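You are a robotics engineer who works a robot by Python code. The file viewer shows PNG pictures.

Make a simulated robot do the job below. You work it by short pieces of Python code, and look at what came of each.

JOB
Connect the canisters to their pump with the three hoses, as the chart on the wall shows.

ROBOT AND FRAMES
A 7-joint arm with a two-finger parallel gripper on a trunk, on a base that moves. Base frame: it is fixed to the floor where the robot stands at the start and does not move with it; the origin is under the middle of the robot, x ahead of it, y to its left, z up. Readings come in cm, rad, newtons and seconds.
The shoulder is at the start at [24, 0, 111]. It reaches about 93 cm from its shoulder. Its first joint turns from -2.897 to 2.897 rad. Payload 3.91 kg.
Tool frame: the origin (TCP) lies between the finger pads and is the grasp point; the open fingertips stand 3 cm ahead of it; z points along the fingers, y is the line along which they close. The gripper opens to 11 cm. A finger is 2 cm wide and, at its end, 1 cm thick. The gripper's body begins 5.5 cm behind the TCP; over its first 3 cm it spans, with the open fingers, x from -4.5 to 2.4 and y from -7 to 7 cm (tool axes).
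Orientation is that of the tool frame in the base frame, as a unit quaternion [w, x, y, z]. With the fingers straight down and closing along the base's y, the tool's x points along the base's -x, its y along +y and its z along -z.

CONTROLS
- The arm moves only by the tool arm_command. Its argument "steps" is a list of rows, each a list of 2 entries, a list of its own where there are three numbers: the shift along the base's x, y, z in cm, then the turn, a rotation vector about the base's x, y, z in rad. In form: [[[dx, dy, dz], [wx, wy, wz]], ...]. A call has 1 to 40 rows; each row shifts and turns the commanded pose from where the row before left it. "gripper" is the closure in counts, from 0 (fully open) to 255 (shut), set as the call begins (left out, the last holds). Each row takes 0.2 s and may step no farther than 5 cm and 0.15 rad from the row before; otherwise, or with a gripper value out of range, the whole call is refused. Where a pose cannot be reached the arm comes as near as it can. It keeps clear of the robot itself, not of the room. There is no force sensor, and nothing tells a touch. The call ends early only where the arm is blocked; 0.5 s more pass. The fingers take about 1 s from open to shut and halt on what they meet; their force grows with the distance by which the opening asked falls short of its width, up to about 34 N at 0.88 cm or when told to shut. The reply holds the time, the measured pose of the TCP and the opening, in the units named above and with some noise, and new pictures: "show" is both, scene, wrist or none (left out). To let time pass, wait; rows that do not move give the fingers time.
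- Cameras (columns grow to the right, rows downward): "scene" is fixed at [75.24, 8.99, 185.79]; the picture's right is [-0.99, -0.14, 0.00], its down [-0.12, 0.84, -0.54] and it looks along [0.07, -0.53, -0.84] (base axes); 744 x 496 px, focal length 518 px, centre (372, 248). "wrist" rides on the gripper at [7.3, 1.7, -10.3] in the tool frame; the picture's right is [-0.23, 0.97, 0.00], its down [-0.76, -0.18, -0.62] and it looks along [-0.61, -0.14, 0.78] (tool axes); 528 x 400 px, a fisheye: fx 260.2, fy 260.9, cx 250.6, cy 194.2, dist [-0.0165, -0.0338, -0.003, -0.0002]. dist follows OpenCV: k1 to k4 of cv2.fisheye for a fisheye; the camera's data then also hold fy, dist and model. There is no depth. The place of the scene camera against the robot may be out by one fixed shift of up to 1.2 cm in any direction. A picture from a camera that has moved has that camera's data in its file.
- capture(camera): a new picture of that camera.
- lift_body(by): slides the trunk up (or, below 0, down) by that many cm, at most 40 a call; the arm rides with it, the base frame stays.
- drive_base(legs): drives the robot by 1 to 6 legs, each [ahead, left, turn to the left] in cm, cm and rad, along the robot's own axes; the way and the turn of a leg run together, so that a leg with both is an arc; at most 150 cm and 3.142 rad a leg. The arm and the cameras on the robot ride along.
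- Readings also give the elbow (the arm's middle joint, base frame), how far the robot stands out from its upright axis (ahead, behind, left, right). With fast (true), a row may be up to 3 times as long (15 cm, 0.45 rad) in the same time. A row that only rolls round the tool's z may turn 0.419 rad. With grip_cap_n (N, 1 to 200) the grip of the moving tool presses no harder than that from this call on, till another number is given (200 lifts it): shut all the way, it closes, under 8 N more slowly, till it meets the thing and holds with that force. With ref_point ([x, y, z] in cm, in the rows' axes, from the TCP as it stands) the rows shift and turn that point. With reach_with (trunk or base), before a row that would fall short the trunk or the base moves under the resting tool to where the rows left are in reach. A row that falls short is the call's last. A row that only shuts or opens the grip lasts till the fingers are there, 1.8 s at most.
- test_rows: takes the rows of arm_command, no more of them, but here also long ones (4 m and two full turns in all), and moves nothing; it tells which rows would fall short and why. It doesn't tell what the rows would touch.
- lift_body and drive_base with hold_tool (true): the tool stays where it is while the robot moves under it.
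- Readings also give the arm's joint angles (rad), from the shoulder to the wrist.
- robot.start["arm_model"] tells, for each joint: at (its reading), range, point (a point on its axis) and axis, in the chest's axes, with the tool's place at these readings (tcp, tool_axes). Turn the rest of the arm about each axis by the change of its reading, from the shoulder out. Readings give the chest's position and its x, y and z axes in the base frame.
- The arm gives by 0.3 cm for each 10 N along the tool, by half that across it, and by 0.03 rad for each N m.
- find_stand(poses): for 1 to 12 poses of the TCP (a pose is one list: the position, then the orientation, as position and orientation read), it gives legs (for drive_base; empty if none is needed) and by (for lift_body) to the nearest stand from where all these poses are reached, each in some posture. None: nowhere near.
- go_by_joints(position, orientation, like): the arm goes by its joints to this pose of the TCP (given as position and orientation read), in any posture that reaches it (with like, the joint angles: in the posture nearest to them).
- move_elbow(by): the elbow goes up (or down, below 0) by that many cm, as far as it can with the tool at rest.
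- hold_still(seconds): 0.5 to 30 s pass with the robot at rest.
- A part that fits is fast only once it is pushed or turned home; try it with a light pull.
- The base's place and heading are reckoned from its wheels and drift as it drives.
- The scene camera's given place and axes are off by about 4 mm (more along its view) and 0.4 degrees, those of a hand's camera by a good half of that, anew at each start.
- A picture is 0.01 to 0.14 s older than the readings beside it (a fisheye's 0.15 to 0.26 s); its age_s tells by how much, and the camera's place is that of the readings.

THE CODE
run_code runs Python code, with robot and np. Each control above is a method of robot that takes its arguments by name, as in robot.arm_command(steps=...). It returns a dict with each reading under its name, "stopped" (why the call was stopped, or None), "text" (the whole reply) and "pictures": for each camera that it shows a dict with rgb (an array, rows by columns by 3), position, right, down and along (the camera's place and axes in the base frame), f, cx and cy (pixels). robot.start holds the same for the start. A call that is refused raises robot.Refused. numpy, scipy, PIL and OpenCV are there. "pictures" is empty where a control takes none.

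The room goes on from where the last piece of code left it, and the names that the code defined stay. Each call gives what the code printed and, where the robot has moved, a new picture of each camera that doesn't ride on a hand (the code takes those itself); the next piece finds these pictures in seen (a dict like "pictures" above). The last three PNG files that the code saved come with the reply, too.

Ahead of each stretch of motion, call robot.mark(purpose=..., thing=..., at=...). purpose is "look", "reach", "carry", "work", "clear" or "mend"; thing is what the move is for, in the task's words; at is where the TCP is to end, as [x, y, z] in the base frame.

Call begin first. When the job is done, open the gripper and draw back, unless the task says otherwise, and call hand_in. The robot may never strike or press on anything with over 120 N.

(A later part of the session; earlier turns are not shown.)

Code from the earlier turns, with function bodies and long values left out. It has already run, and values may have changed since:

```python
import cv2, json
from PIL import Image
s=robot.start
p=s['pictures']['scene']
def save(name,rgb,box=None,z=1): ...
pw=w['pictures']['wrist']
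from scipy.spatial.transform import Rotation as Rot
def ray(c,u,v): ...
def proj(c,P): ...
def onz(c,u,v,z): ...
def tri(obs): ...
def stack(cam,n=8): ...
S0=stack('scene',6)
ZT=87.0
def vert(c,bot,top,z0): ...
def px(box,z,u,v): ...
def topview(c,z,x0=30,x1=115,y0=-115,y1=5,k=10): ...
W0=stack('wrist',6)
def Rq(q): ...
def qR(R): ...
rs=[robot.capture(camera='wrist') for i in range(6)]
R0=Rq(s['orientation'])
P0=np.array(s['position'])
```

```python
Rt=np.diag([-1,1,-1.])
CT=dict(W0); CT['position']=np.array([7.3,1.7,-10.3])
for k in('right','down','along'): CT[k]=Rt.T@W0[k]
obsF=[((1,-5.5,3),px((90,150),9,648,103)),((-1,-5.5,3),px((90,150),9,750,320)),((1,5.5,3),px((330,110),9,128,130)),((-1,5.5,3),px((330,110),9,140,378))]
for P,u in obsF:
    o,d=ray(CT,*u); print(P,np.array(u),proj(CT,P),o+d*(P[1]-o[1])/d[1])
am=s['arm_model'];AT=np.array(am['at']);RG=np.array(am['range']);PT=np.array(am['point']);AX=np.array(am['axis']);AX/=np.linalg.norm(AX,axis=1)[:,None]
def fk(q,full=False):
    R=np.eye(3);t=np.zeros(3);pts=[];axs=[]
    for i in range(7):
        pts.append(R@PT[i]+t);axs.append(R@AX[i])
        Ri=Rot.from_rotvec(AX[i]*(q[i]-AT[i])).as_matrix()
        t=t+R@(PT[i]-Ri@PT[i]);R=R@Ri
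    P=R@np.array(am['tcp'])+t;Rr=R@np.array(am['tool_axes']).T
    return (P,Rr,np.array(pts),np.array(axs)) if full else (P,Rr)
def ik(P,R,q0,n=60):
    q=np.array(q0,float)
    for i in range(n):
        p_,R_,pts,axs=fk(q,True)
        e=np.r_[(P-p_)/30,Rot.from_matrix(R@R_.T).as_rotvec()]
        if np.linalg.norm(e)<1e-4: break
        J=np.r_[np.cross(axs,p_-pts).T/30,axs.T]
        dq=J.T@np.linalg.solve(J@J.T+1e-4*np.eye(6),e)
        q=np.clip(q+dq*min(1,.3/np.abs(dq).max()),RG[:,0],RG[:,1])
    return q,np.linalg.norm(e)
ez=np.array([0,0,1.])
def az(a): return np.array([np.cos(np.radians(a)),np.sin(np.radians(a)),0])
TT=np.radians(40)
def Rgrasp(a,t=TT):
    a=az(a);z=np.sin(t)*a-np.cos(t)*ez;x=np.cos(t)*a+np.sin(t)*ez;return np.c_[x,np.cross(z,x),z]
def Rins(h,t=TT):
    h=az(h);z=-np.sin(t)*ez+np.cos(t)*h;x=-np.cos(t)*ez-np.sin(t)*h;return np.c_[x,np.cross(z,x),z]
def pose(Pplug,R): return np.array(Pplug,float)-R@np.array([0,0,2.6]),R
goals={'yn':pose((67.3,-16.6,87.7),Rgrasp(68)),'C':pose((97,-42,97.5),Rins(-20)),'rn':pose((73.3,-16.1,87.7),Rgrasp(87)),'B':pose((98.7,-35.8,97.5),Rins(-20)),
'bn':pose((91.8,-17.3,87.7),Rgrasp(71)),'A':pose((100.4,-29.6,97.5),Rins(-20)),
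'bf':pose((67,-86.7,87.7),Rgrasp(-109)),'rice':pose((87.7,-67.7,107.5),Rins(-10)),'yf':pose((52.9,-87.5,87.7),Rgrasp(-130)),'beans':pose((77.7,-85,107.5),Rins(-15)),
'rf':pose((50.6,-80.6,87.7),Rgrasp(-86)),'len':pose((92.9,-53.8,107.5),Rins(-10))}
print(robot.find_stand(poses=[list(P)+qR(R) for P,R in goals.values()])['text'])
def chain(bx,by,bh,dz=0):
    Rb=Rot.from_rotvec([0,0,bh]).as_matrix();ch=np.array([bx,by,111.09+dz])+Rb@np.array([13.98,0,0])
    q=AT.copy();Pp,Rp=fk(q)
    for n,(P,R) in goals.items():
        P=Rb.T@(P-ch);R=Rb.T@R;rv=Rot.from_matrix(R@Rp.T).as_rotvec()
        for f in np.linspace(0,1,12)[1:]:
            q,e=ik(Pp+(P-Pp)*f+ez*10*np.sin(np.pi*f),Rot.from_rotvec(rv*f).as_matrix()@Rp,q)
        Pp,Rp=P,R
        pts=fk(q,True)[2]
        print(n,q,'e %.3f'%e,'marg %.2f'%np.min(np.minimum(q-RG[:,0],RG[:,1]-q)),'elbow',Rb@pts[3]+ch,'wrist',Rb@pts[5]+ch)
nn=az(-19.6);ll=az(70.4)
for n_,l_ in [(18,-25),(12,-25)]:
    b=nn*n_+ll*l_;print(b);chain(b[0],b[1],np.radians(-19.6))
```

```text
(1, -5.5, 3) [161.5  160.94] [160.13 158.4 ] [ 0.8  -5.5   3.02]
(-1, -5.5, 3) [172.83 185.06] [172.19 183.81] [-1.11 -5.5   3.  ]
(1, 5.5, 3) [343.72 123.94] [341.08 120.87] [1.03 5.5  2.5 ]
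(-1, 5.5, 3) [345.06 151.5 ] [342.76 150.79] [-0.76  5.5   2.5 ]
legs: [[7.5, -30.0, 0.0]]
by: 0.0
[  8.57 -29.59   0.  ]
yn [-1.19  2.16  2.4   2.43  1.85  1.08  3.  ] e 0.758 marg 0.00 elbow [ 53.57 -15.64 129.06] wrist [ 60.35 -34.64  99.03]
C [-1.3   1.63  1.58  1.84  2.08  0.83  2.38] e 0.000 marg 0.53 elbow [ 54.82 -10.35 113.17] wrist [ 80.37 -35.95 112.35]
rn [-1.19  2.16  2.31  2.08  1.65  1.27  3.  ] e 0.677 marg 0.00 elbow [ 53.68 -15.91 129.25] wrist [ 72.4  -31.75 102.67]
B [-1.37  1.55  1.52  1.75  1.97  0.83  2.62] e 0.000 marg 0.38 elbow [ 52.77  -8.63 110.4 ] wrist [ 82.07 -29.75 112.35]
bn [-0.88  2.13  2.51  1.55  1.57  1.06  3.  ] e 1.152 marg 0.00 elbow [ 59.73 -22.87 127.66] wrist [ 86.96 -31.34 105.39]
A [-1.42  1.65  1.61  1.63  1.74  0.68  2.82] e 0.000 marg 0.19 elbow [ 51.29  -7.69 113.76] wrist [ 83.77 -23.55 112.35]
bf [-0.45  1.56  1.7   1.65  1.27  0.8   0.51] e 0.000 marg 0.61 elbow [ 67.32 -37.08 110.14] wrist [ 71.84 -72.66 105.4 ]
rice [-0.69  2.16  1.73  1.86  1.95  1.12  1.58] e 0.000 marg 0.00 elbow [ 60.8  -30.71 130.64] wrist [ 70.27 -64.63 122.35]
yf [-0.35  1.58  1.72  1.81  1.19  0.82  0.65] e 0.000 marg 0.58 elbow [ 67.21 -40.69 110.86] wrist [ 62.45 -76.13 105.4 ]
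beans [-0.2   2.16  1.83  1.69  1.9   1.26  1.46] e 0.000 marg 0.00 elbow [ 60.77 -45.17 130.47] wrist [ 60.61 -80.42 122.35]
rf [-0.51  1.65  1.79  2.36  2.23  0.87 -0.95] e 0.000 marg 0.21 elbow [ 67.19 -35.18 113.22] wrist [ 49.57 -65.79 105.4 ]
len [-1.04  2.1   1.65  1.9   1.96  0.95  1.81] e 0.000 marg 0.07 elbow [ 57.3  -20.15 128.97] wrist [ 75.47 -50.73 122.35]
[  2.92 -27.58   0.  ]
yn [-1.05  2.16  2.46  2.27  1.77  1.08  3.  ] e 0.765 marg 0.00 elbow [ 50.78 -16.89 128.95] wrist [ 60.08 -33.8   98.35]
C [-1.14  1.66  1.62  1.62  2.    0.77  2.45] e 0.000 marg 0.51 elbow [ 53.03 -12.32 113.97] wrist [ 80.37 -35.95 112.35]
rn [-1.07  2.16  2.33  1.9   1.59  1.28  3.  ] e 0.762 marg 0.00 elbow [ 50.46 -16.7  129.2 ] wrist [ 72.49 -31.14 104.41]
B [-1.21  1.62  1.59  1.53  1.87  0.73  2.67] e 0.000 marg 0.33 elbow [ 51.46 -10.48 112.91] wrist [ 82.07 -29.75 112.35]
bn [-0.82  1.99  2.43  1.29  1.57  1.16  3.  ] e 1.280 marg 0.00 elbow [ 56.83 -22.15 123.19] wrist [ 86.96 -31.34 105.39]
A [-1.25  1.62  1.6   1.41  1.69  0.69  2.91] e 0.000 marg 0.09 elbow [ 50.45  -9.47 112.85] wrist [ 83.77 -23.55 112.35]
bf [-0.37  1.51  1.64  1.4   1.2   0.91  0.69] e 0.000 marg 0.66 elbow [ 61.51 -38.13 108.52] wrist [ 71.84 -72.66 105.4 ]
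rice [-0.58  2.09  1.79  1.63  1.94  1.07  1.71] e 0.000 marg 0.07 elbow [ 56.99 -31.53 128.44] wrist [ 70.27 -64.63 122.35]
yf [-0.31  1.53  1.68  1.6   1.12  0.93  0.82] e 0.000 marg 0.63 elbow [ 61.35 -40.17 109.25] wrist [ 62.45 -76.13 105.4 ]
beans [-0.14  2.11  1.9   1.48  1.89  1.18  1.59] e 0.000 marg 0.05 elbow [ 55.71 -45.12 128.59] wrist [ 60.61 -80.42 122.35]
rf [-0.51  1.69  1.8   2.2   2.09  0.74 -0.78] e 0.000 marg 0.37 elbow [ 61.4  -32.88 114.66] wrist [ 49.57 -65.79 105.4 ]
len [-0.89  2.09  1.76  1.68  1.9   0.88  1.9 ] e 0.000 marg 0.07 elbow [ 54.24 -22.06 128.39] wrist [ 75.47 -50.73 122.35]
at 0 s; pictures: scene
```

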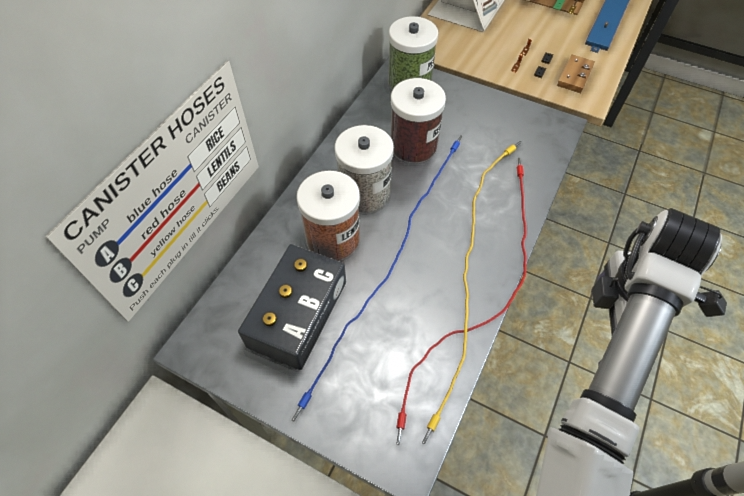

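```python
def ike(P,R,q0,ez_,n=80):
    q=np.array(q0,float)
    for i in range(n):
        p_,R_,pts,axs=fk(q,True)
        e=np.r_[(P-p_)/30,Rot.from_matrix(R@R_.T).as_rotvec(),(ez_-pts[3][2])/30]
        if np.linalg.norm(e)<1e-4: break
        Je=np.cross(axs,pts[3]-pts)[:,2]/30;Je[3:]=0
        J=np.r_[np.cross(axs,p_-pts).T/30,axs.T,Je[None]]
        dq=J.T@np.linalg.solve(J@J.T+1e-4*np.eye(7),e)
        q=q+dq*min(1,.4/np.abs(dq).max())
    if q[5]<0: q[4]+=np.pi;q[5]*=-1;q[6]+=np.pi
    q=(q+np.pi)%(2*np.pi)-np.pi
    return q,np.linalg.norm(e)
goals.update({'C':pose((97,-42,97.5),Rins(-95)),'B':pose((98.7,-35.8,97.5),Rins(-95)),'A':pose((100.4,-29.6,97.5),Rins(-95)),
'rice':pose((87.7,-67.7,107.5),Rins(15)),'beans':pose((77.7,-85,107.5),Rins(10)),'len':pose((92.9,-53.8,107.5),Rins(15))})
def scan(bx,by,bh,dz=0,ezs=(5,16),names=None):
    Rb=Rot.from_rotvec([0,0,bh]).as_matrix();ch=np.array([bx,by,111.09+dz])+Rb@np.array([13.98,0,0])
    for n,(P,R) in goals.items():
        if names and n not in names: continue
        out=''
        for e_ in ezs:
            q,e=ike(Rb.T@(P-ch),Rb.T@R,[-.8,1.9,1.7,1.7,1.2,1.2,0],e_)
            out+=' %s m%.2f%s |'%(q,np.min(np.minimum(q-RG[:,0],RG[:,1]-q)),'' if e<1e-3 else ' FAIL')
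        print('%5s'%n,out)
for n_,l_,dz in [(15,-30,0),(15,-38,0),(15,-30,5),(8,-25,5)]:
    b=nn*n_+ll*l_;print(n_,l_,dz,b);scan(b[0],b[1],np.radians(-19.6),dz)
```

```text
15 -30 0 [  4.07 -33.29   0.  ]
   yn  [-1.73  1.73  1.82  2.26  2.21  1.62 -2.12] m0.31 | [-1.6   2.08  2.04  2.26  2.06  1.31 -2.31] m0.09 |
    C  [-0.54  1.82 -2.94  0.39 -1.01  1.68 -1.18] m-0.38 FAIL | [-0.69  2.15  2.79  0.73 -0.56  1.38 -1.06] m-0.23 FAIL |
   rn  [-1.48  1.74  1.84  1.91  2.03  1.73 -2.3 ] m0.28 | [-1.31  2.09  2.18  1.91  1.75  1.36 -2.42] m0.08 |
    B  [-0.62  1.82 -2.96  0.35 -0.98  1.68 -1.14] m-0.40 FAIL | [-0.74  2.17  2.81  0.64 -0.55  1.42 -0.99] m-0.25 FAIL |
   bn  [-1.11  1.75  1.97  1.31  1.99  1.4  -1.88] m0.42 | [-0.61  2.13  2.97  1.31  1.17  0.81 -1.89] m-0.40 |
    A  [-0.69  1.82 -2.98  0.33 -0.95  1.67 -1.09] m-0.41 FAIL | [-0.78  2.18  2.84  0.56 -0.54  1.44 -0.92] m-0.27 FAIL |
   bf  [-0.49  1.74  1.89  1.6   0.89  0.69  0.81] m0.42 | [-0.24  2.1   2.4   1.6  -0.14  0.52  1.53] m0.06 |
 rice  [-0.54  1.69  1.4   1.61  2.33  1.77  1.62] m0.24 | [-0.54  2.05  1.75  1.61  1.97  1.47  1.42] m0.12 |
   yf  [-0.43  1.74  1.85  1.8   0.9   0.74  0.92] m0.43 | [-0.24  2.09  2.24  1.8   0.1   0.54  1.51] m0.07 |
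beans  [-0.12  1.7   1.42  1.45  2.35  1.89  1.51] m0.11 | [-0.1   2.06  1.85  1.45  1.9   1.59  1.32] m0.11 |
   rf  [-0.66  1.73  1.83  2.36  2.15  0.72 -0.82] m0.21 | [-0.53  2.07  2.02  2.36  2.36  0.43 -1.24] m0.09 |
  len  [-0.86  1.69  1.39  1.68  2.29  1.58  1.77] m0.42 | [-0.87  2.04  1.71  1.68  2.    1.29  1.58] m0.12 |
15 -38 0 [  1.38 -40.83   0.  ]
   yn  [-1.8   1.74  1.83  2.08  2.23  1.47 -1.93] m0.43 | [-1.65  2.08  2.1   2.08  2.07  1.16 -2.14] m0.08 |
    C  [-0.63  1.82 -2.96  0.34 -0.98  1.67 -1.13] m-0.39 FAIL | [-0.74  2.17  2.82  0.6  -0.56  1.42 -0.97] m-0.26 FAIL |
   rn  [-1.52  1.74  1.86  1.73  2.06  1.6  -2.12] m0.40 | [-1.31  2.09  2.29  1.73  1.73  1.22 -2.25] m0.07 |
    B  [-0.7   1.82 -2.97  0.32 -0.95  1.66 -1.09] m-0.41 FAIL | [-0.79  2.19  2.85  0.54 -0.55  1.43 -0.9 ] m-0.28 FAIL |
   bn  [-1.07  1.76  2.09  1.06  1.87  1.23 -1.71] m0.41 | [-0.76  2.14  2.87  1.12  1.33  0.78 -1.87] m-0.30 FAIL |
    A  [-0.77  1.82 -2.99  0.31 -0.93  1.64 -1.05] m-0.42 FAIL | [-0.83  2.2   2.86  0.49 -0.52  1.42 -0.84] m-0.29 FAIL |
   bf  [-0.67  1.74  1.88  1.66  0.84  0.74  0.95] m0.42 | [-0.44  2.1   2.34  1.66 -0.06  0.58  1.58] m0.07 |
 rice  [-0.72  1.69  1.39  1.68  2.31  1.68  1.69] m0.33 | [-0.73  2.05  1.71  1.68  1.99  1.39  1.5 ] m0.12 |
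   yf  [-0.64  1.74  1.84  1.9   0.88  0.79  1.03] m0.43 | [-0.46  2.09  2.18  1.9   0.19  0.59  1.56] m0.08 |
beans  [-0.34  1.69  1.4   1.63  2.32  1.87  1.53] m0.14 | [-0.34  2.05  1.74  1.63  1.96  1.57  1.34] m0.12 |
   rf  [-0.94  1.74  1.83  2.45  2.03  0.64 -0.57] m0.12 | [-0.81  2.07  2.    2.45  2.28  0.34 -0.99] m0.09 |
  len  [-1.    1.69  1.4   1.66  2.26  1.46  1.88] m0.47 | [-1.    2.05  1.72  1.66  1.99  1.16  1.69] m0.12 |
15 -30 5 [  4.07 -33.29   0.  ]
   yn  [-1.67  1.75  1.99  2.22  2.28  1.52 -2.22] m0.34 | [-1.44  2.09  2.27  2.22  2.13  1.2  -2.47] m0.07 |
    C  [-0.52  1.82 -2.87  0.47 -1.08  1.59 -1.07] m-0.30 FAIL | [-0.69  2.18  2.84  0.76 -0.64  1.3  -0.94] m-0.28 FAIL |
   rn  [-1.42  1.75  2.    1.88  2.03  1.6  -2.38] m0.40 | [-1.14  2.1   2.42  1.88  1.73  1.19 -2.52] m0.06 |
    B  [-0.59  1.81 -2.8   0.45 -1.13  1.61 -1.04] m-0.23 FAIL | [-0.74  2.19  2.86  0.67 -0.61  1.34 -0.89] m-0.29 FAIL |
   bn  [-1.03  1.76  2.17  1.28  1.91  1.26 -1.96] m0.40 | [-0.27  2.12 -2.76  1.32  0.84  0.47 -1.92] m-0.20 FAIL |
    A  [-0.66  1.81 -2.8   0.41 -1.11  1.61 -1.  ] m-0.24 FAIL | [-0.78  2.21  2.88  0.59 -0.59  1.36 -0.83] m-0.31 FAIL |
   bf  [-0.43  1.76  2.05  1.57  0.72  0.56  0.97] m0.41 | [ 0.    2.12  2.77  1.57 -0.74  0.57  2.01] m-0.21 |
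 rice  [-0.56  1.71  1.54  1.65  2.3   1.68  1.51] m0.33 | [-0.5   2.06  1.89  1.65  1.97  1.38  1.31] m0.10 |
   yf  [-0.37  1.75  2.01  1.77  0.79  0.61  1.05] m0.41 | [-0.06  2.11  2.5   1.77 -0.34  0.5   1.92] m0.06 |
beans  [-0.14  1.71  1.56  1.48  2.29  1.8   1.4 ] m0.20 | [-0.06  2.07  2.    1.48  1.86  1.48  1.22] m0.09 |
   rf  [-0.59  1.75  2.    2.32  2.37  0.62 -1.  ] m0.24 | [-0.37  2.09  2.25  2.32  2.83  0.4  -1.71] m0.03 |
  len  [-0.87  1.71  1.53  1.72  2.3   1.49  1.66] m0.46 | [-0.83  2.06  1.85  1.72  2.03  1.2   1.46] m0.11 |
8 -25 5 [ -0.85 -26.24   0.  ]
   yn  [-1.41  1.75  1.98  2.11  2.17  1.59 -2.33] m0.41 | [-1.17  2.1   2.3   2.11  1.97  1.22 -2.53] m0.07 |
    C  [-0.44  1.83 -3.03  0.41 -0.98  1.46 -1.15] m-0.46 FAIL | [-0.55  2.2   2.9   0.67 -0.73  1.23 -0.96] m-0.33 FAIL |
   rn  [-1.19  1.75  2.02  1.73  1.93  1.63 -2.44] m0.38 | [-0.87  2.11  2.54  1.73  1.54  1.17 -2.52] m0.03 |
    B  [-0.57  1.82  3.07  0.39 -0.78  1.43 -1.15] m-0.50 FAIL | [-0.61  2.21  2.91  0.61 -0.7   1.26 -0.91] m-0.34 FAIL |
   bn  [-0.75  1.78  2.36  1.03  1.67  1.2  -1.93] m0.21 | [-0.56  2.15  2.84  1.15  1.41  0.87 -2.18] m-0.28 FAIL |
    A  [-0.65  1.84  2.96  0.36 -0.66  1.42 -1.1 ] m-0.40 FAIL | [-0.67  2.22  2.92  0.56 -0.67  1.28 -0.86] m-0.35 FAIL |
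   bf  [-0.14  1.77  2.24  1.17  0.3   0.67  1.26] m0.33 | [ 0.23  2.15  2.99  1.23 -0.98  0.7   2.08] m-0.42 FAIL |
 rice  [-0.32  1.71  1.59  1.27  2.3   1.57  1.6 ] m0.44 | [-0.19  2.09  2.19  1.27  1.78  1.22  1.42] m0.08 |
   yf  [-0.15  1.76  2.1   1.41  0.5   0.71  1.29] m0.40 | [ 0.48  2.13 -3.11  1.42 -1.03  0.88  2.25] m-0.55 FAIL |
beans  [0.1  1.72 1.64 1.01 2.28 1.62 1.55] m0.38 | [0.36 2.11 2.62 1.01 1.41 1.17 1.42] m-0.06 |
   rf  [-0.43  1.75  1.98  2.05  2.15  0.54 -0.82] m0.41 | [-0.19  2.1   2.33  2.05  2.69  0.24 -1.66] m0.07 |
  len  [-0.63  1.71  1.57  1.4   2.29  1.44  1.71] m0.45 | [-0.53  2.08  2.06  1.4   1.9   1.11  1.51] m0.09 |
at 0 s; pictures: none, as the robot has not moved
```

```python
goals.update({'C':pose((97,-42,97.5),Rins(-60)),'B':pose((98.7,-35.8,97.5),Rins(-60)),'A':pose((100.4,-29.6,97.5),Rins(-60)),'bn':pose((88,-16,87.7),Rgrasp(71)),'bf':pose((68,-76,87.7),Rgrasp(-105))})
for n_,l_,dz in [(20,-25,0),(20,-32,0),(20,-28,5),(17,-28,3)]:
    b=nn*n_+ll*l_;print(n_,l_,dz,b);scan(b[0],b[1],np.radians(-19.6),dz,ezs=(2,12))
for n,u in [('white L',(65,358)),('white R',(473,335)),('white R2',(445,264)),('white L2',(76,308)),('rail L',(80,303)),('rail R',(447,252)),('railR2',(430,208)),('railL2',(92,258))]:
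    o,d=ray(CT,*u);print(n,o+d*(2.4-o[0])/d[0])
```

```text
20 -25 0 [ 10.45 -30.26   0.  ]
   yn  [-1.83  1.65  1.8   2.47  2.27  1.78 -2.18] m0.09 | [-1.73  1.94  1.93  2.47  2.15  1.53 -2.36] m0.09 |
    C  [-1.33  1.63  1.6   1.55  1.    0.8  -2.44] m0.54 | [-1.26  1.95  1.95  1.55  0.36  0.6  -2.05] m0.22 |
   rn  [-1.58  1.65  1.77  2.15  2.08  1.89 -2.4 ] m0.12 | [-1.49  1.95  1.97  2.15  1.88  1.6  -2.53] m0.22 |
    B  [-1.35  1.63  1.61  1.4   0.87  0.89 -2.25] m0.53 | [-1.26  1.95  2.03  1.4   0.19  0.72 -1.85] m0.21 |
   bn  [-1.37  1.65  1.78  1.77  2.17  1.65 -2.01] m0.36 | [-1.25  1.96  2.08  1.77  1.91  1.35 -2.16] m0.21 |
    A  [-1.34  1.63  1.62  1.21  0.76  1.01 -2.08] m0.53 | [-1.22  1.97  2.17  1.21 -0.    0.88 -1.67] m0.20 |
   bf  [-0.77  1.65  1.77  1.97  1.29  0.7   0.45] m0.52 | [-0.66  1.95  2.01  1.97  0.81  0.42  0.76] m0.21 |
 rice  [-0.46  1.6   1.31  1.74  2.41  1.98  1.57] m0.03 | [-0.5   1.91  1.57  1.74  2.08  1.73  1.36] m0.25 |
   yf  [-0.35  1.65  1.77  1.88  1.17  0.74  0.62] m0.52 | [-0.24  1.95  2.04  1.88  0.63  0.48  0.98] m0.21 |
beans  [-0.    1.6   1.31  1.48  2.47  2.07  1.5 ] m-0.06 | [-0.03  1.92  1.66  1.48  2.04  1.82  1.28] m0.19 |
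   rf  [-0.49  1.65  1.79  2.4   2.27  0.91 -1.02] m0.16 | [-0.4   1.95  1.93  2.4   2.36  0.68 -1.31] m0.16 |
  len  [-0.82  1.6   1.3   1.87  2.36  1.8   1.71] m0.21 | [-0.87  1.91  1.52  1.87  2.11  1.56  1.51] m0.26 |
20 -32 0 [  8.11 -36.85   0.  ]
   yn  [-1.93  1.65  1.78  2.34  2.31  1.64 -1.99] m0.23 | [-1.84  1.95  1.94  2.34  2.18  1.4  -2.18] m0.22 |
    C  [-1.33  1.63  1.61  1.37  0.85  0.91 -2.23] m0.53 | [-1.24  1.96  2.05  1.37  0.16  0.74 -1.83] m0.21 |
   rn  [-1.65  1.65  1.77  2.01  2.14  1.79 -2.21] m0.22 | [-1.55  1.95  2.    2.01  1.93  1.5  -2.36] m0.21 |
    B  [-1.32  1.63  1.63  1.17  0.75  1.03 -2.06] m0.53 | [-1.19  1.97  2.21  1.17 -0.05  0.9  -1.65] m0.20 |
   bn  [-1.41  1.65  1.79  1.62  2.18  1.53 -1.87] m0.48 | [-1.27  1.96  2.15  1.62  1.88  1.22 -2.02] m0.20 |
    A  [-1.25  1.64  1.67  0.88  0.64  1.18 -1.88] m0.53 | [-0.98  2.    2.74  0.88 -0.56  1.16 -1.39] m-0.17 |
   bf  [-0.94  1.65  1.77  2.    1.18  0.75  0.65] m0.52 | [-0.84  1.95  2.    2.    0.7   0.49  0.97] m0.21 |
 rice  [-0.64  1.6   1.3   1.82  2.38  1.91  1.62] m0.10 | [-0.69  1.91  1.54  1.82  2.1   1.66  1.42] m0.26 |
   yf  [-0.55  1.65  1.77  2.    1.14  0.77  0.71] m0.52 | [-0.44  1.95  2.    2.    0.66  0.51  1.04] m0.21 |
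beans  [-0.2   1.6   1.31  1.67  2.42  2.06  1.49] m-0.06 | [-0.23  1.91  1.59  1.67  2.06  1.82  1.28] m0.19 |
   rf  [-0.74  1.65  1.81  2.52  2.25  0.85 -0.87] m0.04 | [-0.65  1.94  1.93  2.52  2.38  0.62 -1.19] m0.04 |
  len  [-0.97  1.6   1.3   1.87  2.34  1.69  1.8 ] m0.32 | [-1.02  1.91  1.52  1.87  2.11  1.44  1.61] m0.26 |
20 -28 5 [  9.45 -33.09   0.  ]
   yn  [-1.82  1.66  1.97  2.38  2.38  1.63 -2.19] m0.19 | [-1.66  1.96  2.14  2.38  2.26  1.38 -2.42] m0.19 |
    C  [-1.32  1.64  1.75  1.47  0.82  0.73 -2.23] m0.52 | [-1.18  1.97  2.17  1.47  0.01  0.59 -1.7 ] m0.20 |
   rn  [-1.57  1.66  1.92  2.06  2.14  1.73 -2.4 ] m0.27 | [-1.41  1.97  2.17  2.06  1.93  1.43 -2.55] m0.20 |
    B  [-1.32  1.65  1.77  1.3   0.68  0.84 -2.04] m0.52 | [-1.15  1.98  2.3   1.3  -0.17  0.75 -1.53] m0.19 |
   bn  [-1.35  1.66  1.93  1.68  2.18  1.48 -2.04] m0.50 | [-1.15  1.98  2.32  1.68  1.88  1.15 -2.21] m0.19 |
    A  [-1.29  1.65  1.82  1.08  0.54  0.98 -1.86] m0.51 | [-1.02  2.    2.64  1.08 -0.51  0.97 -1.34] m-0.07 |
   bf  [-0.8   1.66  1.92  1.96  1.22  0.58  0.6 ] m0.50 | [-0.63  1.97  2.2   1.96  0.5   0.31  1.13] m0.20 |
 rice  [-0.57  1.61  1.44  1.81  2.37  1.86  1.47] m0.15 | [-0.57  1.92  1.69  1.81  2.1   1.62  1.28] m0.24 |
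   yf  [-0.39  1.66  1.92  1.9   1.12  0.62  0.73] m0.50 | [-0.22  1.97  2.21  1.9   0.38  0.37  1.28] m0.20 |
beans  [-0.11  1.62  1.46  1.6   2.38  1.98  1.37] m0.03 | [-0.1   1.93  1.77  1.6   2.02  1.72  1.18] m0.23 |
   rf  [-0.54  1.66  1.98  2.42  2.47  0.8  -1.11] m0.15 | [-0.37  1.96  2.14  2.42  2.68  0.61 -1.55] m0.15 |
  len  [-0.92  1.61  1.44  1.91  2.36  1.66  1.64] m0.34 | [-0.93  1.92  1.66  1.91  2.15  1.43  1.45] m0.25 |
17 -28 3 [  6.62 -32.08   0.  ]
   yn  [-1.76  1.66  1.88  2.33  2.31  1.67 -2.16] m0.24 | [-1.63  1.96  2.06  2.33  2.18  1.42 -2.37] m0.21 |
    C  [-1.24  1.64  1.7   1.36  0.83  0.79 -2.24] m0.52 | [-1.11  1.97  2.17  1.36  0.02  0.65 -1.75] m0.20 |
   rn  [-1.51  1.65  1.86  1.99  2.11  1.77 -2.36] m0.23 | [-1.37  1.96  2.11  1.99  1.88  1.47 -2.49] m0.20 |
    B  [-1.24  1.64  1.73  1.18  0.69  0.91 -2.06] m0.52 | [-1.07  1.98  2.34  1.18 -0.2   0.81 -1.57] m0.19 |
   bn  [-1.28  1.66  1.88  1.59  2.15  1.51 -1.98] m0.50 | [-1.1   1.97  2.29  1.59  1.82  1.18 -2.14] m0.19 |
    A  [-1.19  1.65  1.78  0.93  0.56  1.05 -1.88] m0.52 | [-0.81  2.01  2.98  0.93 -0.82  1.12 -1.3 ] m-0.41 |
   bf  [-0.77  1.65  1.86  1.87  1.14  0.66  0.67] m0.51 | [-0.63  1.96  2.15  1.87  0.48  0.41  1.13] m0.20 |
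 rice  [-0.52  1.61  1.4   1.69  2.4   1.84  1.57] m0.17 | [-0.53  1.92  1.67  1.69  2.09  1.59  1.37] m0.24 |
   yf  [-0.39  1.65  1.86  1.82  1.05  0.7   0.81] m0.51 | [-0.24  1.97  2.17  1.82  0.38  0.47  1.28] m0.20 |
beans  [-0.09  1.61  1.4   1.49  2.43  1.95  1.48] m0.06 | [-0.09  1.93  1.75  1.49  2.03  1.7   1.27] m0.24 |
   rf  [-0.58  1.66  1.89  2.36  2.31  0.78 -0.94] m0.20 | [-0.45  1.96  2.06  2.36  2.49  0.55 -1.33] m0.20 |
  len  [-0.86  1.61  1.39  1.78  2.37  1.66  1.72] m0.35 | [-0.87  1.92  1.64  1.78  2.13  1.41  1.53] m0.25 |
white L [ 2.4  -4.69 -9.72]
white R [ 2.4   5.21 -9.89]
white R2 [ 2.4   5.11 -7.82]
white L2 [ 2.4 -4.8 -7.9]
rail L [ 2.4  -4.68 -7.7 ]
rail R [ 2.4   5.33 -7.52]
railR2 [ 2.4   5.58 -6.  ]
railL2 [ 2.4  -4.97 -5.87]
at 0 s; pictures: none, as the robot has not moved
```

```python
LOG=[]
def show(r):
    print({k:r[k] for k in ('stopped','t','position','orientation','finger_gap','joint angles','elbow','robot x, y, heading','chest position') if k in r})
robot.mark(purpose='reach',thing='yellow hose',at=[43,-74,116])
r=robot.drive_base(legs=[[13.0,-30.8,-0.342]])
print(r['text'])
W1=stack('wrist',4);print({k:v for k,v in W1.items() if k!='rgb'})
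save('a.png',W1['rgb'],None,2)
```

```text
t: 3.2
position: [42.75, -72.71, 116.63]
orientation: [0.0, 0.164, 0.986, 0.001]
finger_gap: 11.0
joint angles: [-0.25, 1.937, 1.031, 2.037, 0.983, 1.841, 1.169]
elbow: [63.28, -44.99, 125.62]
trunk travel left (down, up): [-62.5, 5.7]
robot x, y, heading: [8.22, -31.89, -0.336]
stands out: [64.2, 34.0, 34.0, 34.4]
chest position: [21.22, -36.23, 111.0]
chest axes: [[0.9462, -0.3235, -0.0001], [0.3235, 0.9462, 0.0004], [0.0, -0.0004, 1.0]]
{'position': array([ 36.36, -68.83, 127.  ]), 'right': array([0.53, 0.85, 0.  ]), 'down': array([ 0.66, -0.41,  0.62]), 'along': array([ 0.53, -0.33, -0.78]), 'f': 260.2, 'cx': 250.6, 'cy': 194.2, 'fy': 260.9, 'dist': array([-0.02, -0.03, -0.  , -0.  ]), 'model': 'fisheye', 'age_s': 0.188}
at 3 s; pictures: scene, a.png
```

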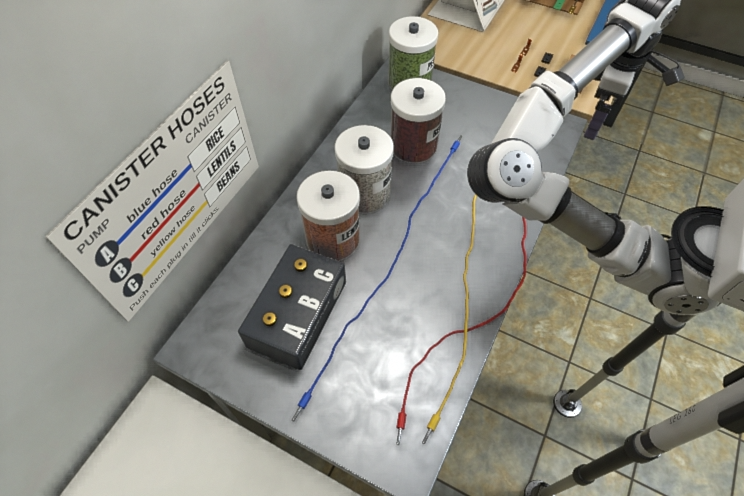

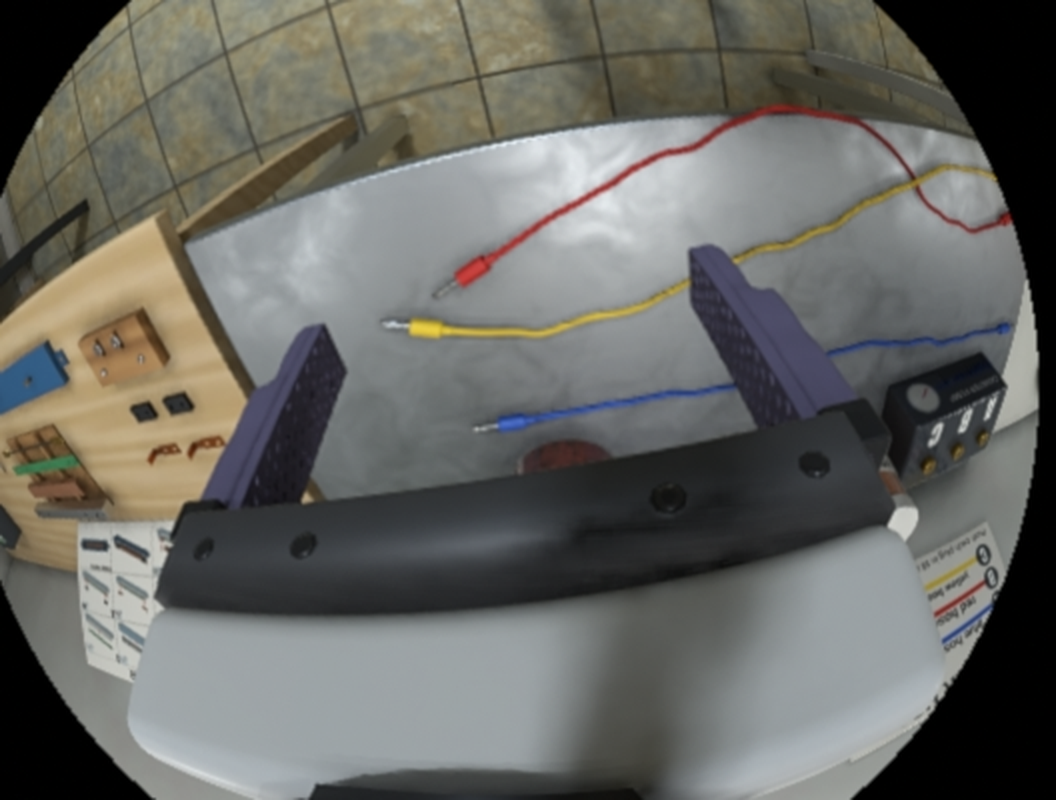

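```python
from scipy.interpolate import CubicSpline
from scipy.spatial.transform import RotationSpline
RC0=np.c_[CT['right'],CT['down'],CT['along']]; PC0=np.array([7.27,1.7,-10.3])
def toolof(c):
    Rc=np.c_[c['right'],c['down'],c['along']];U,_,V=np.linalg.svd(Rc@RC0.T);R=U@V
    return c['position']-R@PC0,R
print(toolof(W1)[0],np.round(qR(toolof(W1)[1]),4).tolist(),np.round(W1['position'],3).tolist())
CMD=[np.array(r['position']),Rq(r['orientation'])]
def mkrows(fn,vmax=4.0,wmax=.135,ease=True,nmin=1):
    ss=np.linspace(0,1,400);PR=[fn(x) for x in ss]
    c=[0]+[max(np.linalg.norm(b[0]-a[0])/vmax,Rot.from_matrix(b[1]@a[1].T).magnitude()/wmax,1e-9) for a,b in zip(PR,PR[1:])]
    c=np.cumsum(c);n=max(nmin,int(np.ceil(c[-1])))
    w=np.ones(n)
    if ease and n>=3: w=np.r_[.5,np.ones(n-1),.5]
    tt=np.cumsum(w)/w.sum()*c[-1]
    rows=[];Pp,Rp=PR[0]
    for x in np.interp(tt,c,ss):
        P,R=fn(x);rows.append([(P-Pp).round(4).tolist(),Rot.from_matrix(R@Rp.T).as_rotvec().round(5).tolist()]);Pp,Rp=P,R
    return rows,(Pp,Rp)
def spl(wps,ts=None):
    wps=[tuple(CMD)]+list(wps)
    if ts is None:
        d=[max(np.linalg.norm(b[0]-a[0])/4,Rot.from_matrix(b[1]@a[1].T).magnitude()/.135,1e-3) for a,b in zip(wps,wps[1:])];ts=np.r_[0,np.cumsum(d)]/sum(d)
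    from scipy.interpolate import PchipInterpolator
    cp=PchipInterpolator(ts,[w[0] for w in wps]);cr=RotationSpline(ts,Rot.from_matrix([w[1] for w in wps]))
    return lambda x:(cp(x),cr(x).as_matrix())
def run(rows,end,**kw):
    global r
    r=robot.arm_command(steps=rows,**kw)
    CMD[0],CMD[1]=end
    P=np.array(r['position']);R=Rq(r['orientation'])
    print('stopped',r['stopped'],'t',r['t'],'pos',P,'err',P-CMD[0],'rot err',(Rot.from_matrix(R@CMD[1].T).as_rotvec()).round(3).tolist(),'gap',r['finger_gap'],'q',r['joint angles'],'elbow',r['elbow'],'chest',r['chest position'])
    if r['stopped']: print(r['text'])
    LOG.append((r,CMD[0].copy(),CMD[1].copy()))
    return r
Rh=Rgrasp(68);Ph=pose((67.2,-16.6,87.7),Rh)[0]+ez*12
Pst=CMD[0].copy();Rst=CMD[1].copy()
a0=np.degrees(np.arctan2(Rst[1,0],Rst[0,0]));print(a0)
cp=CubicSpline([0,.5,1],[Pst,[66,-52,110],Ph],bc_type='natural')
dR=Rot.from_matrix(Rst@Rgrasp(a0,0).T).as_rotvec()
def f1(x):
    t=TT*np.clip((x-.55)/.45,0,1)**1.5
    return cp(x),Rot.from_rotvec(dR*(1-x)).as_matrix()@Rgrasp(a0+(428-a0)*x,t)
rows,end=mkrows(f1,wmax=.142);print(len(rows),Ph)
print(robot.test_rows(steps=rows)['text'])
```

```text
[ 42.71 -72.78 116.71] [0.0008, 0.1633, 0.9866, 0.0001] [36.36, -68.83, 127.0]
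161.1130687379662
35 [ 66.57 -18.15 101.69]
every row is in reach
at 3 s; pictures: scene
```

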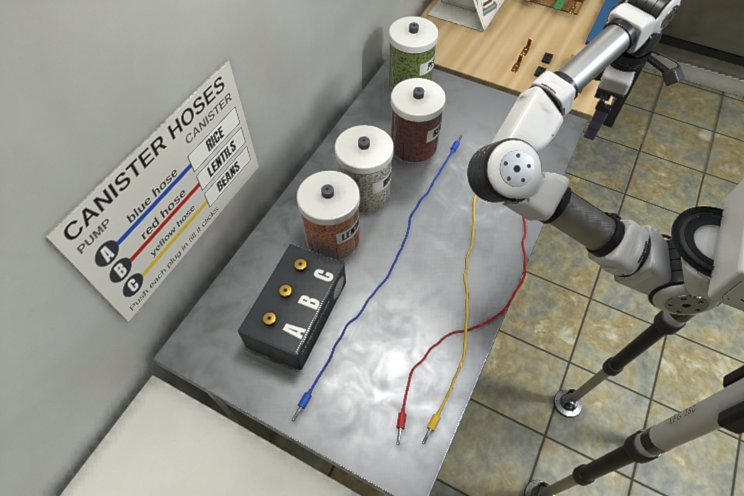

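```python
robot.mark(purpose='reach',thing='yellow hose, pump end',at=[66.6,-18.1,89.7])
run(rows,end,gripper=162)
V={'W0':W0,'W1':W1}
def snap(n,k=4):
    c=stack('wrist',k);V[n]=c;P,R=toolof(c);c['P']=P;c['R']=R;c['r']=r
    print(n,'tool by cam',P,'vs cmd',P-CMD[0],Rot.from_matrix(R@CMD[1].T).as_rotvec().round(4).tolist());return c
c=snap('yn1');save('a.png',c['rgb'],None,2)
```

```text
stopped None t 10.6 pos [ 66.53 -17.96 101.72] err [-0.04  0.19  0.03] rot err [0.004, -0.001, 0.002] gap 4.05 q [-1.862, 1.951, 1.51, 2.393, 1.883, 1.669, -2.068] elbow [35.56, -6.31, 124.6] chest [21.33, -36.41, 111.09]
yn1 tool by cam [ 66.67 -18.05 101.65] vs cmd [ 0.1   0.1  -0.04] [0.0014, 0.0016, 0.0024]
at 11 s; pictures: scene, a.png
```

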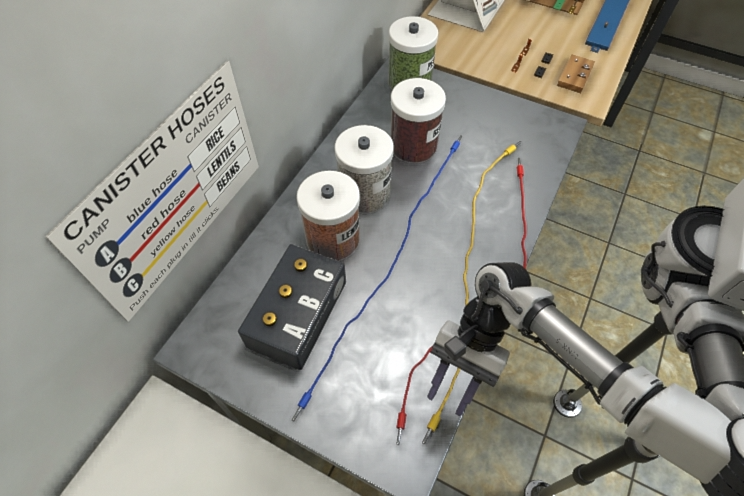

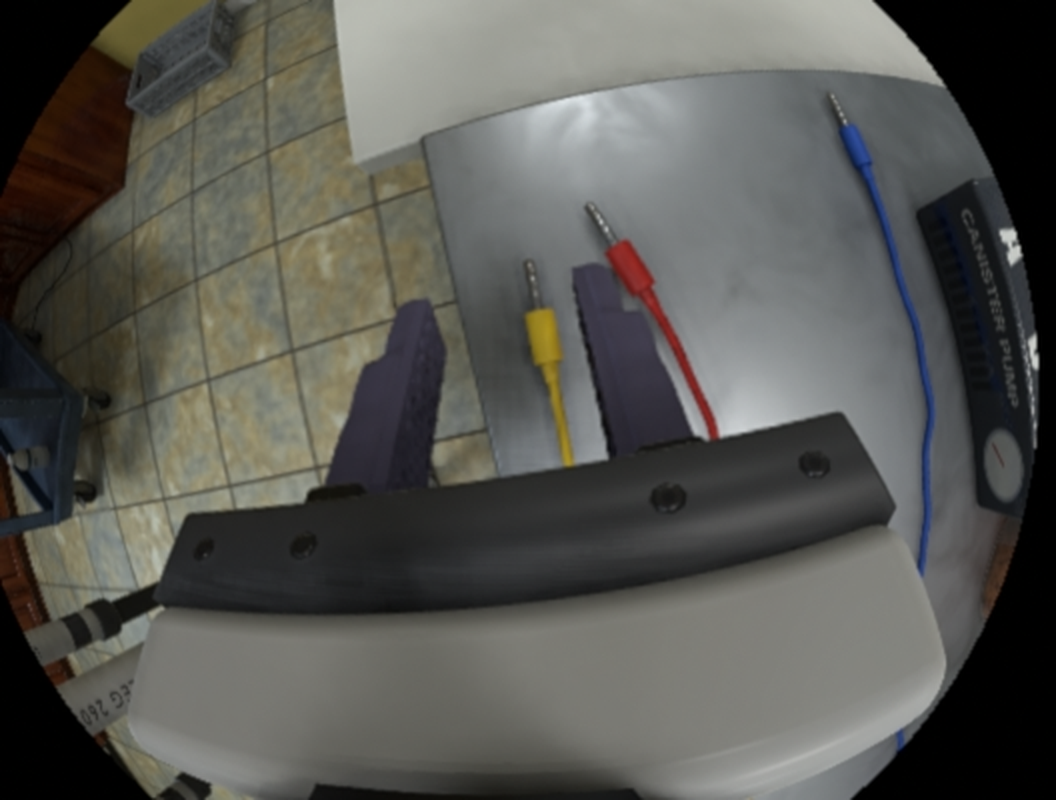

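```python
save('a.png',c['rgb'],(240,90,350,210),10)
save('b.png',c['rgb'],(390,30,528,280),5)
save('c.png',seen['scene']['rgb'],(400,250,560,440),6)
for n,a,b in [('y',(433.5,423),(272,168)),('r',(402,421),(315,133)),('b',(304.5,400.5),(428,73))]:
    print(n,tri([(S0,*a),(c,*b)]))
```

```text
y (array([ 67.68, -16.23,  88.64]), [0.33, 0.33])
r (array([ 73.28, -15.65,  89.31]), [0.18, 0.18])
b (array([ 91.47, -16.7 ,  88.43]), [0.33, 0.33])
at 11 s; pictures: a.png, b.png, c.png
```

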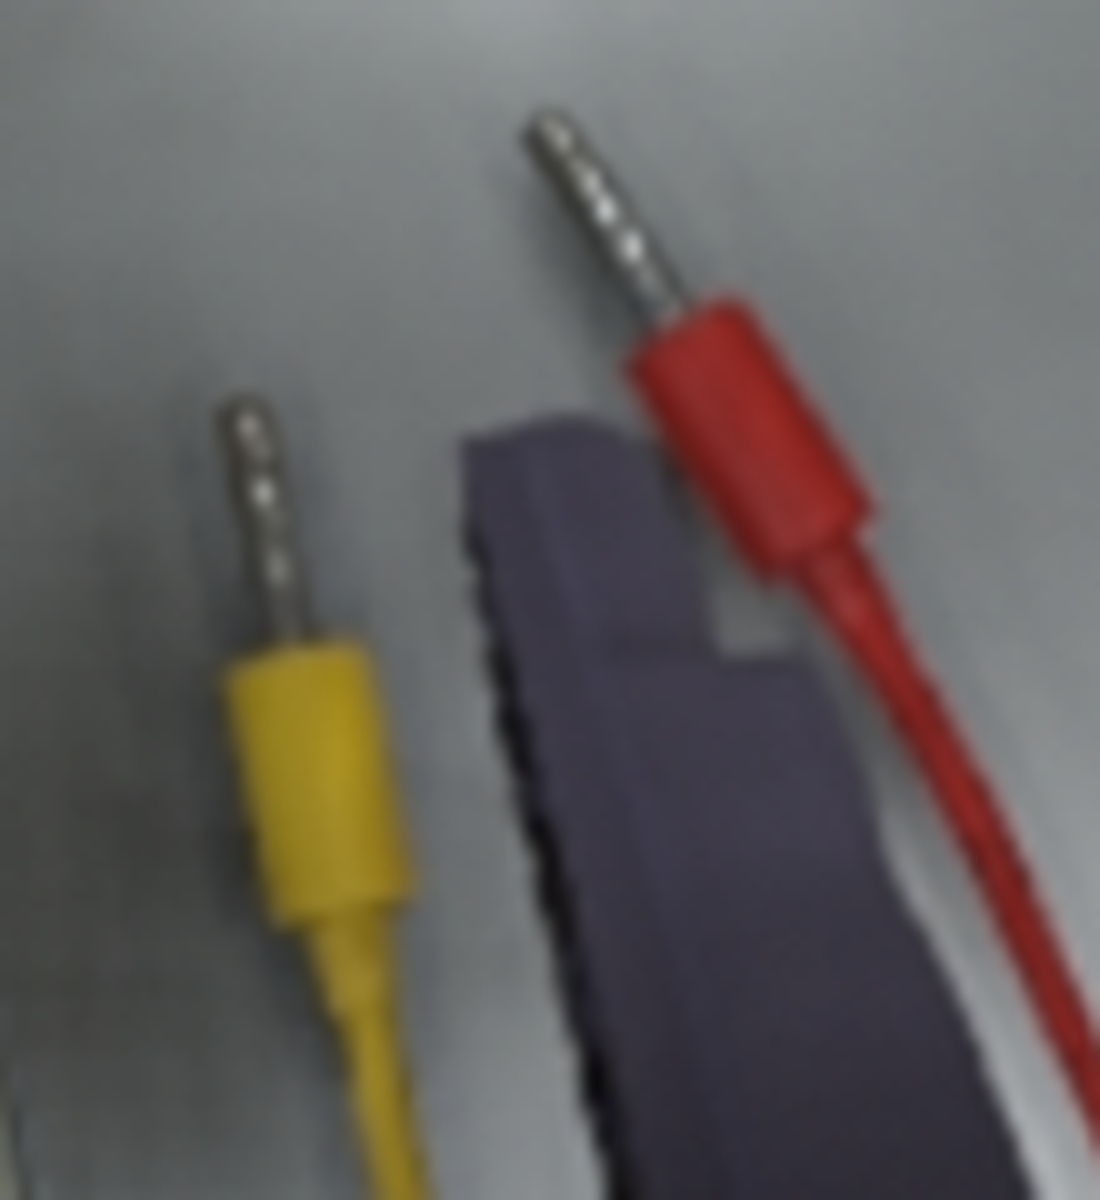

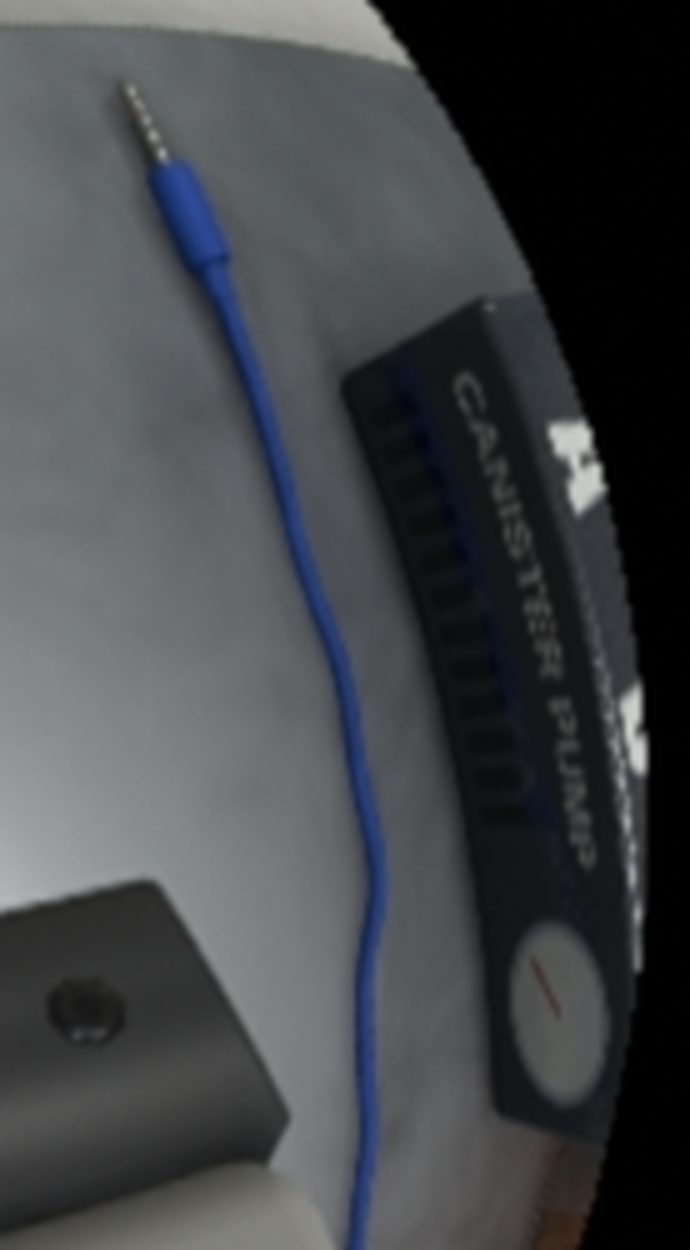

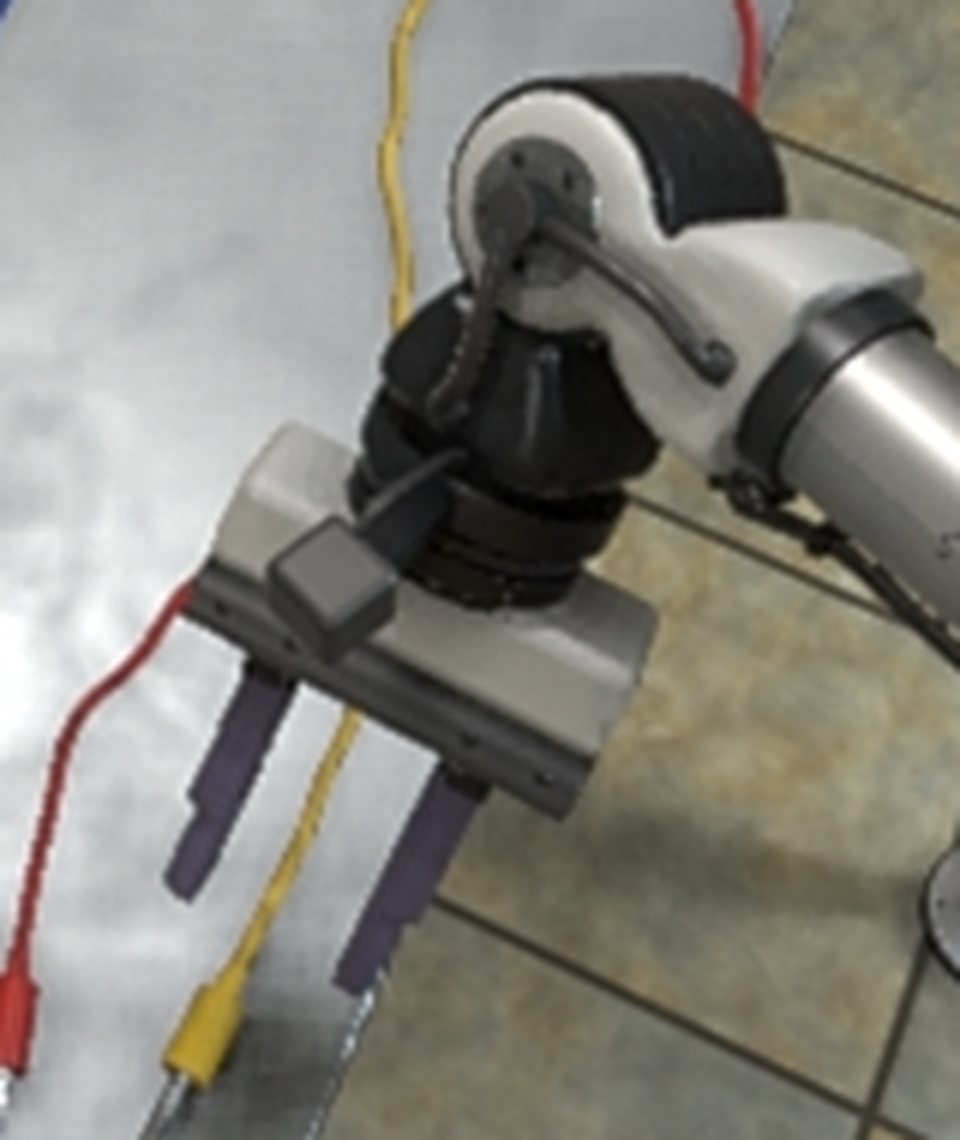

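```python
save('a.png',W1['rgb'],(428,80,528,260),8)
save('b.png',W1['rgb'],(180,115,290,230),9)
im=Image.new('RGB',(1300,900));im.paste(Image.fromarray(W0['rgb']).crop((310,155,365,210)).resize((660,660),Image.LANCZOS),(0,0));im.paste(Image.fromarray(W0['rgb']).crop((20,160,72,235)).resize((624,900),Image.LANCZOS),(670,0));im.save('c.png')
```

```text
at 11 s; pictures: a.png, b.png, c.png
```

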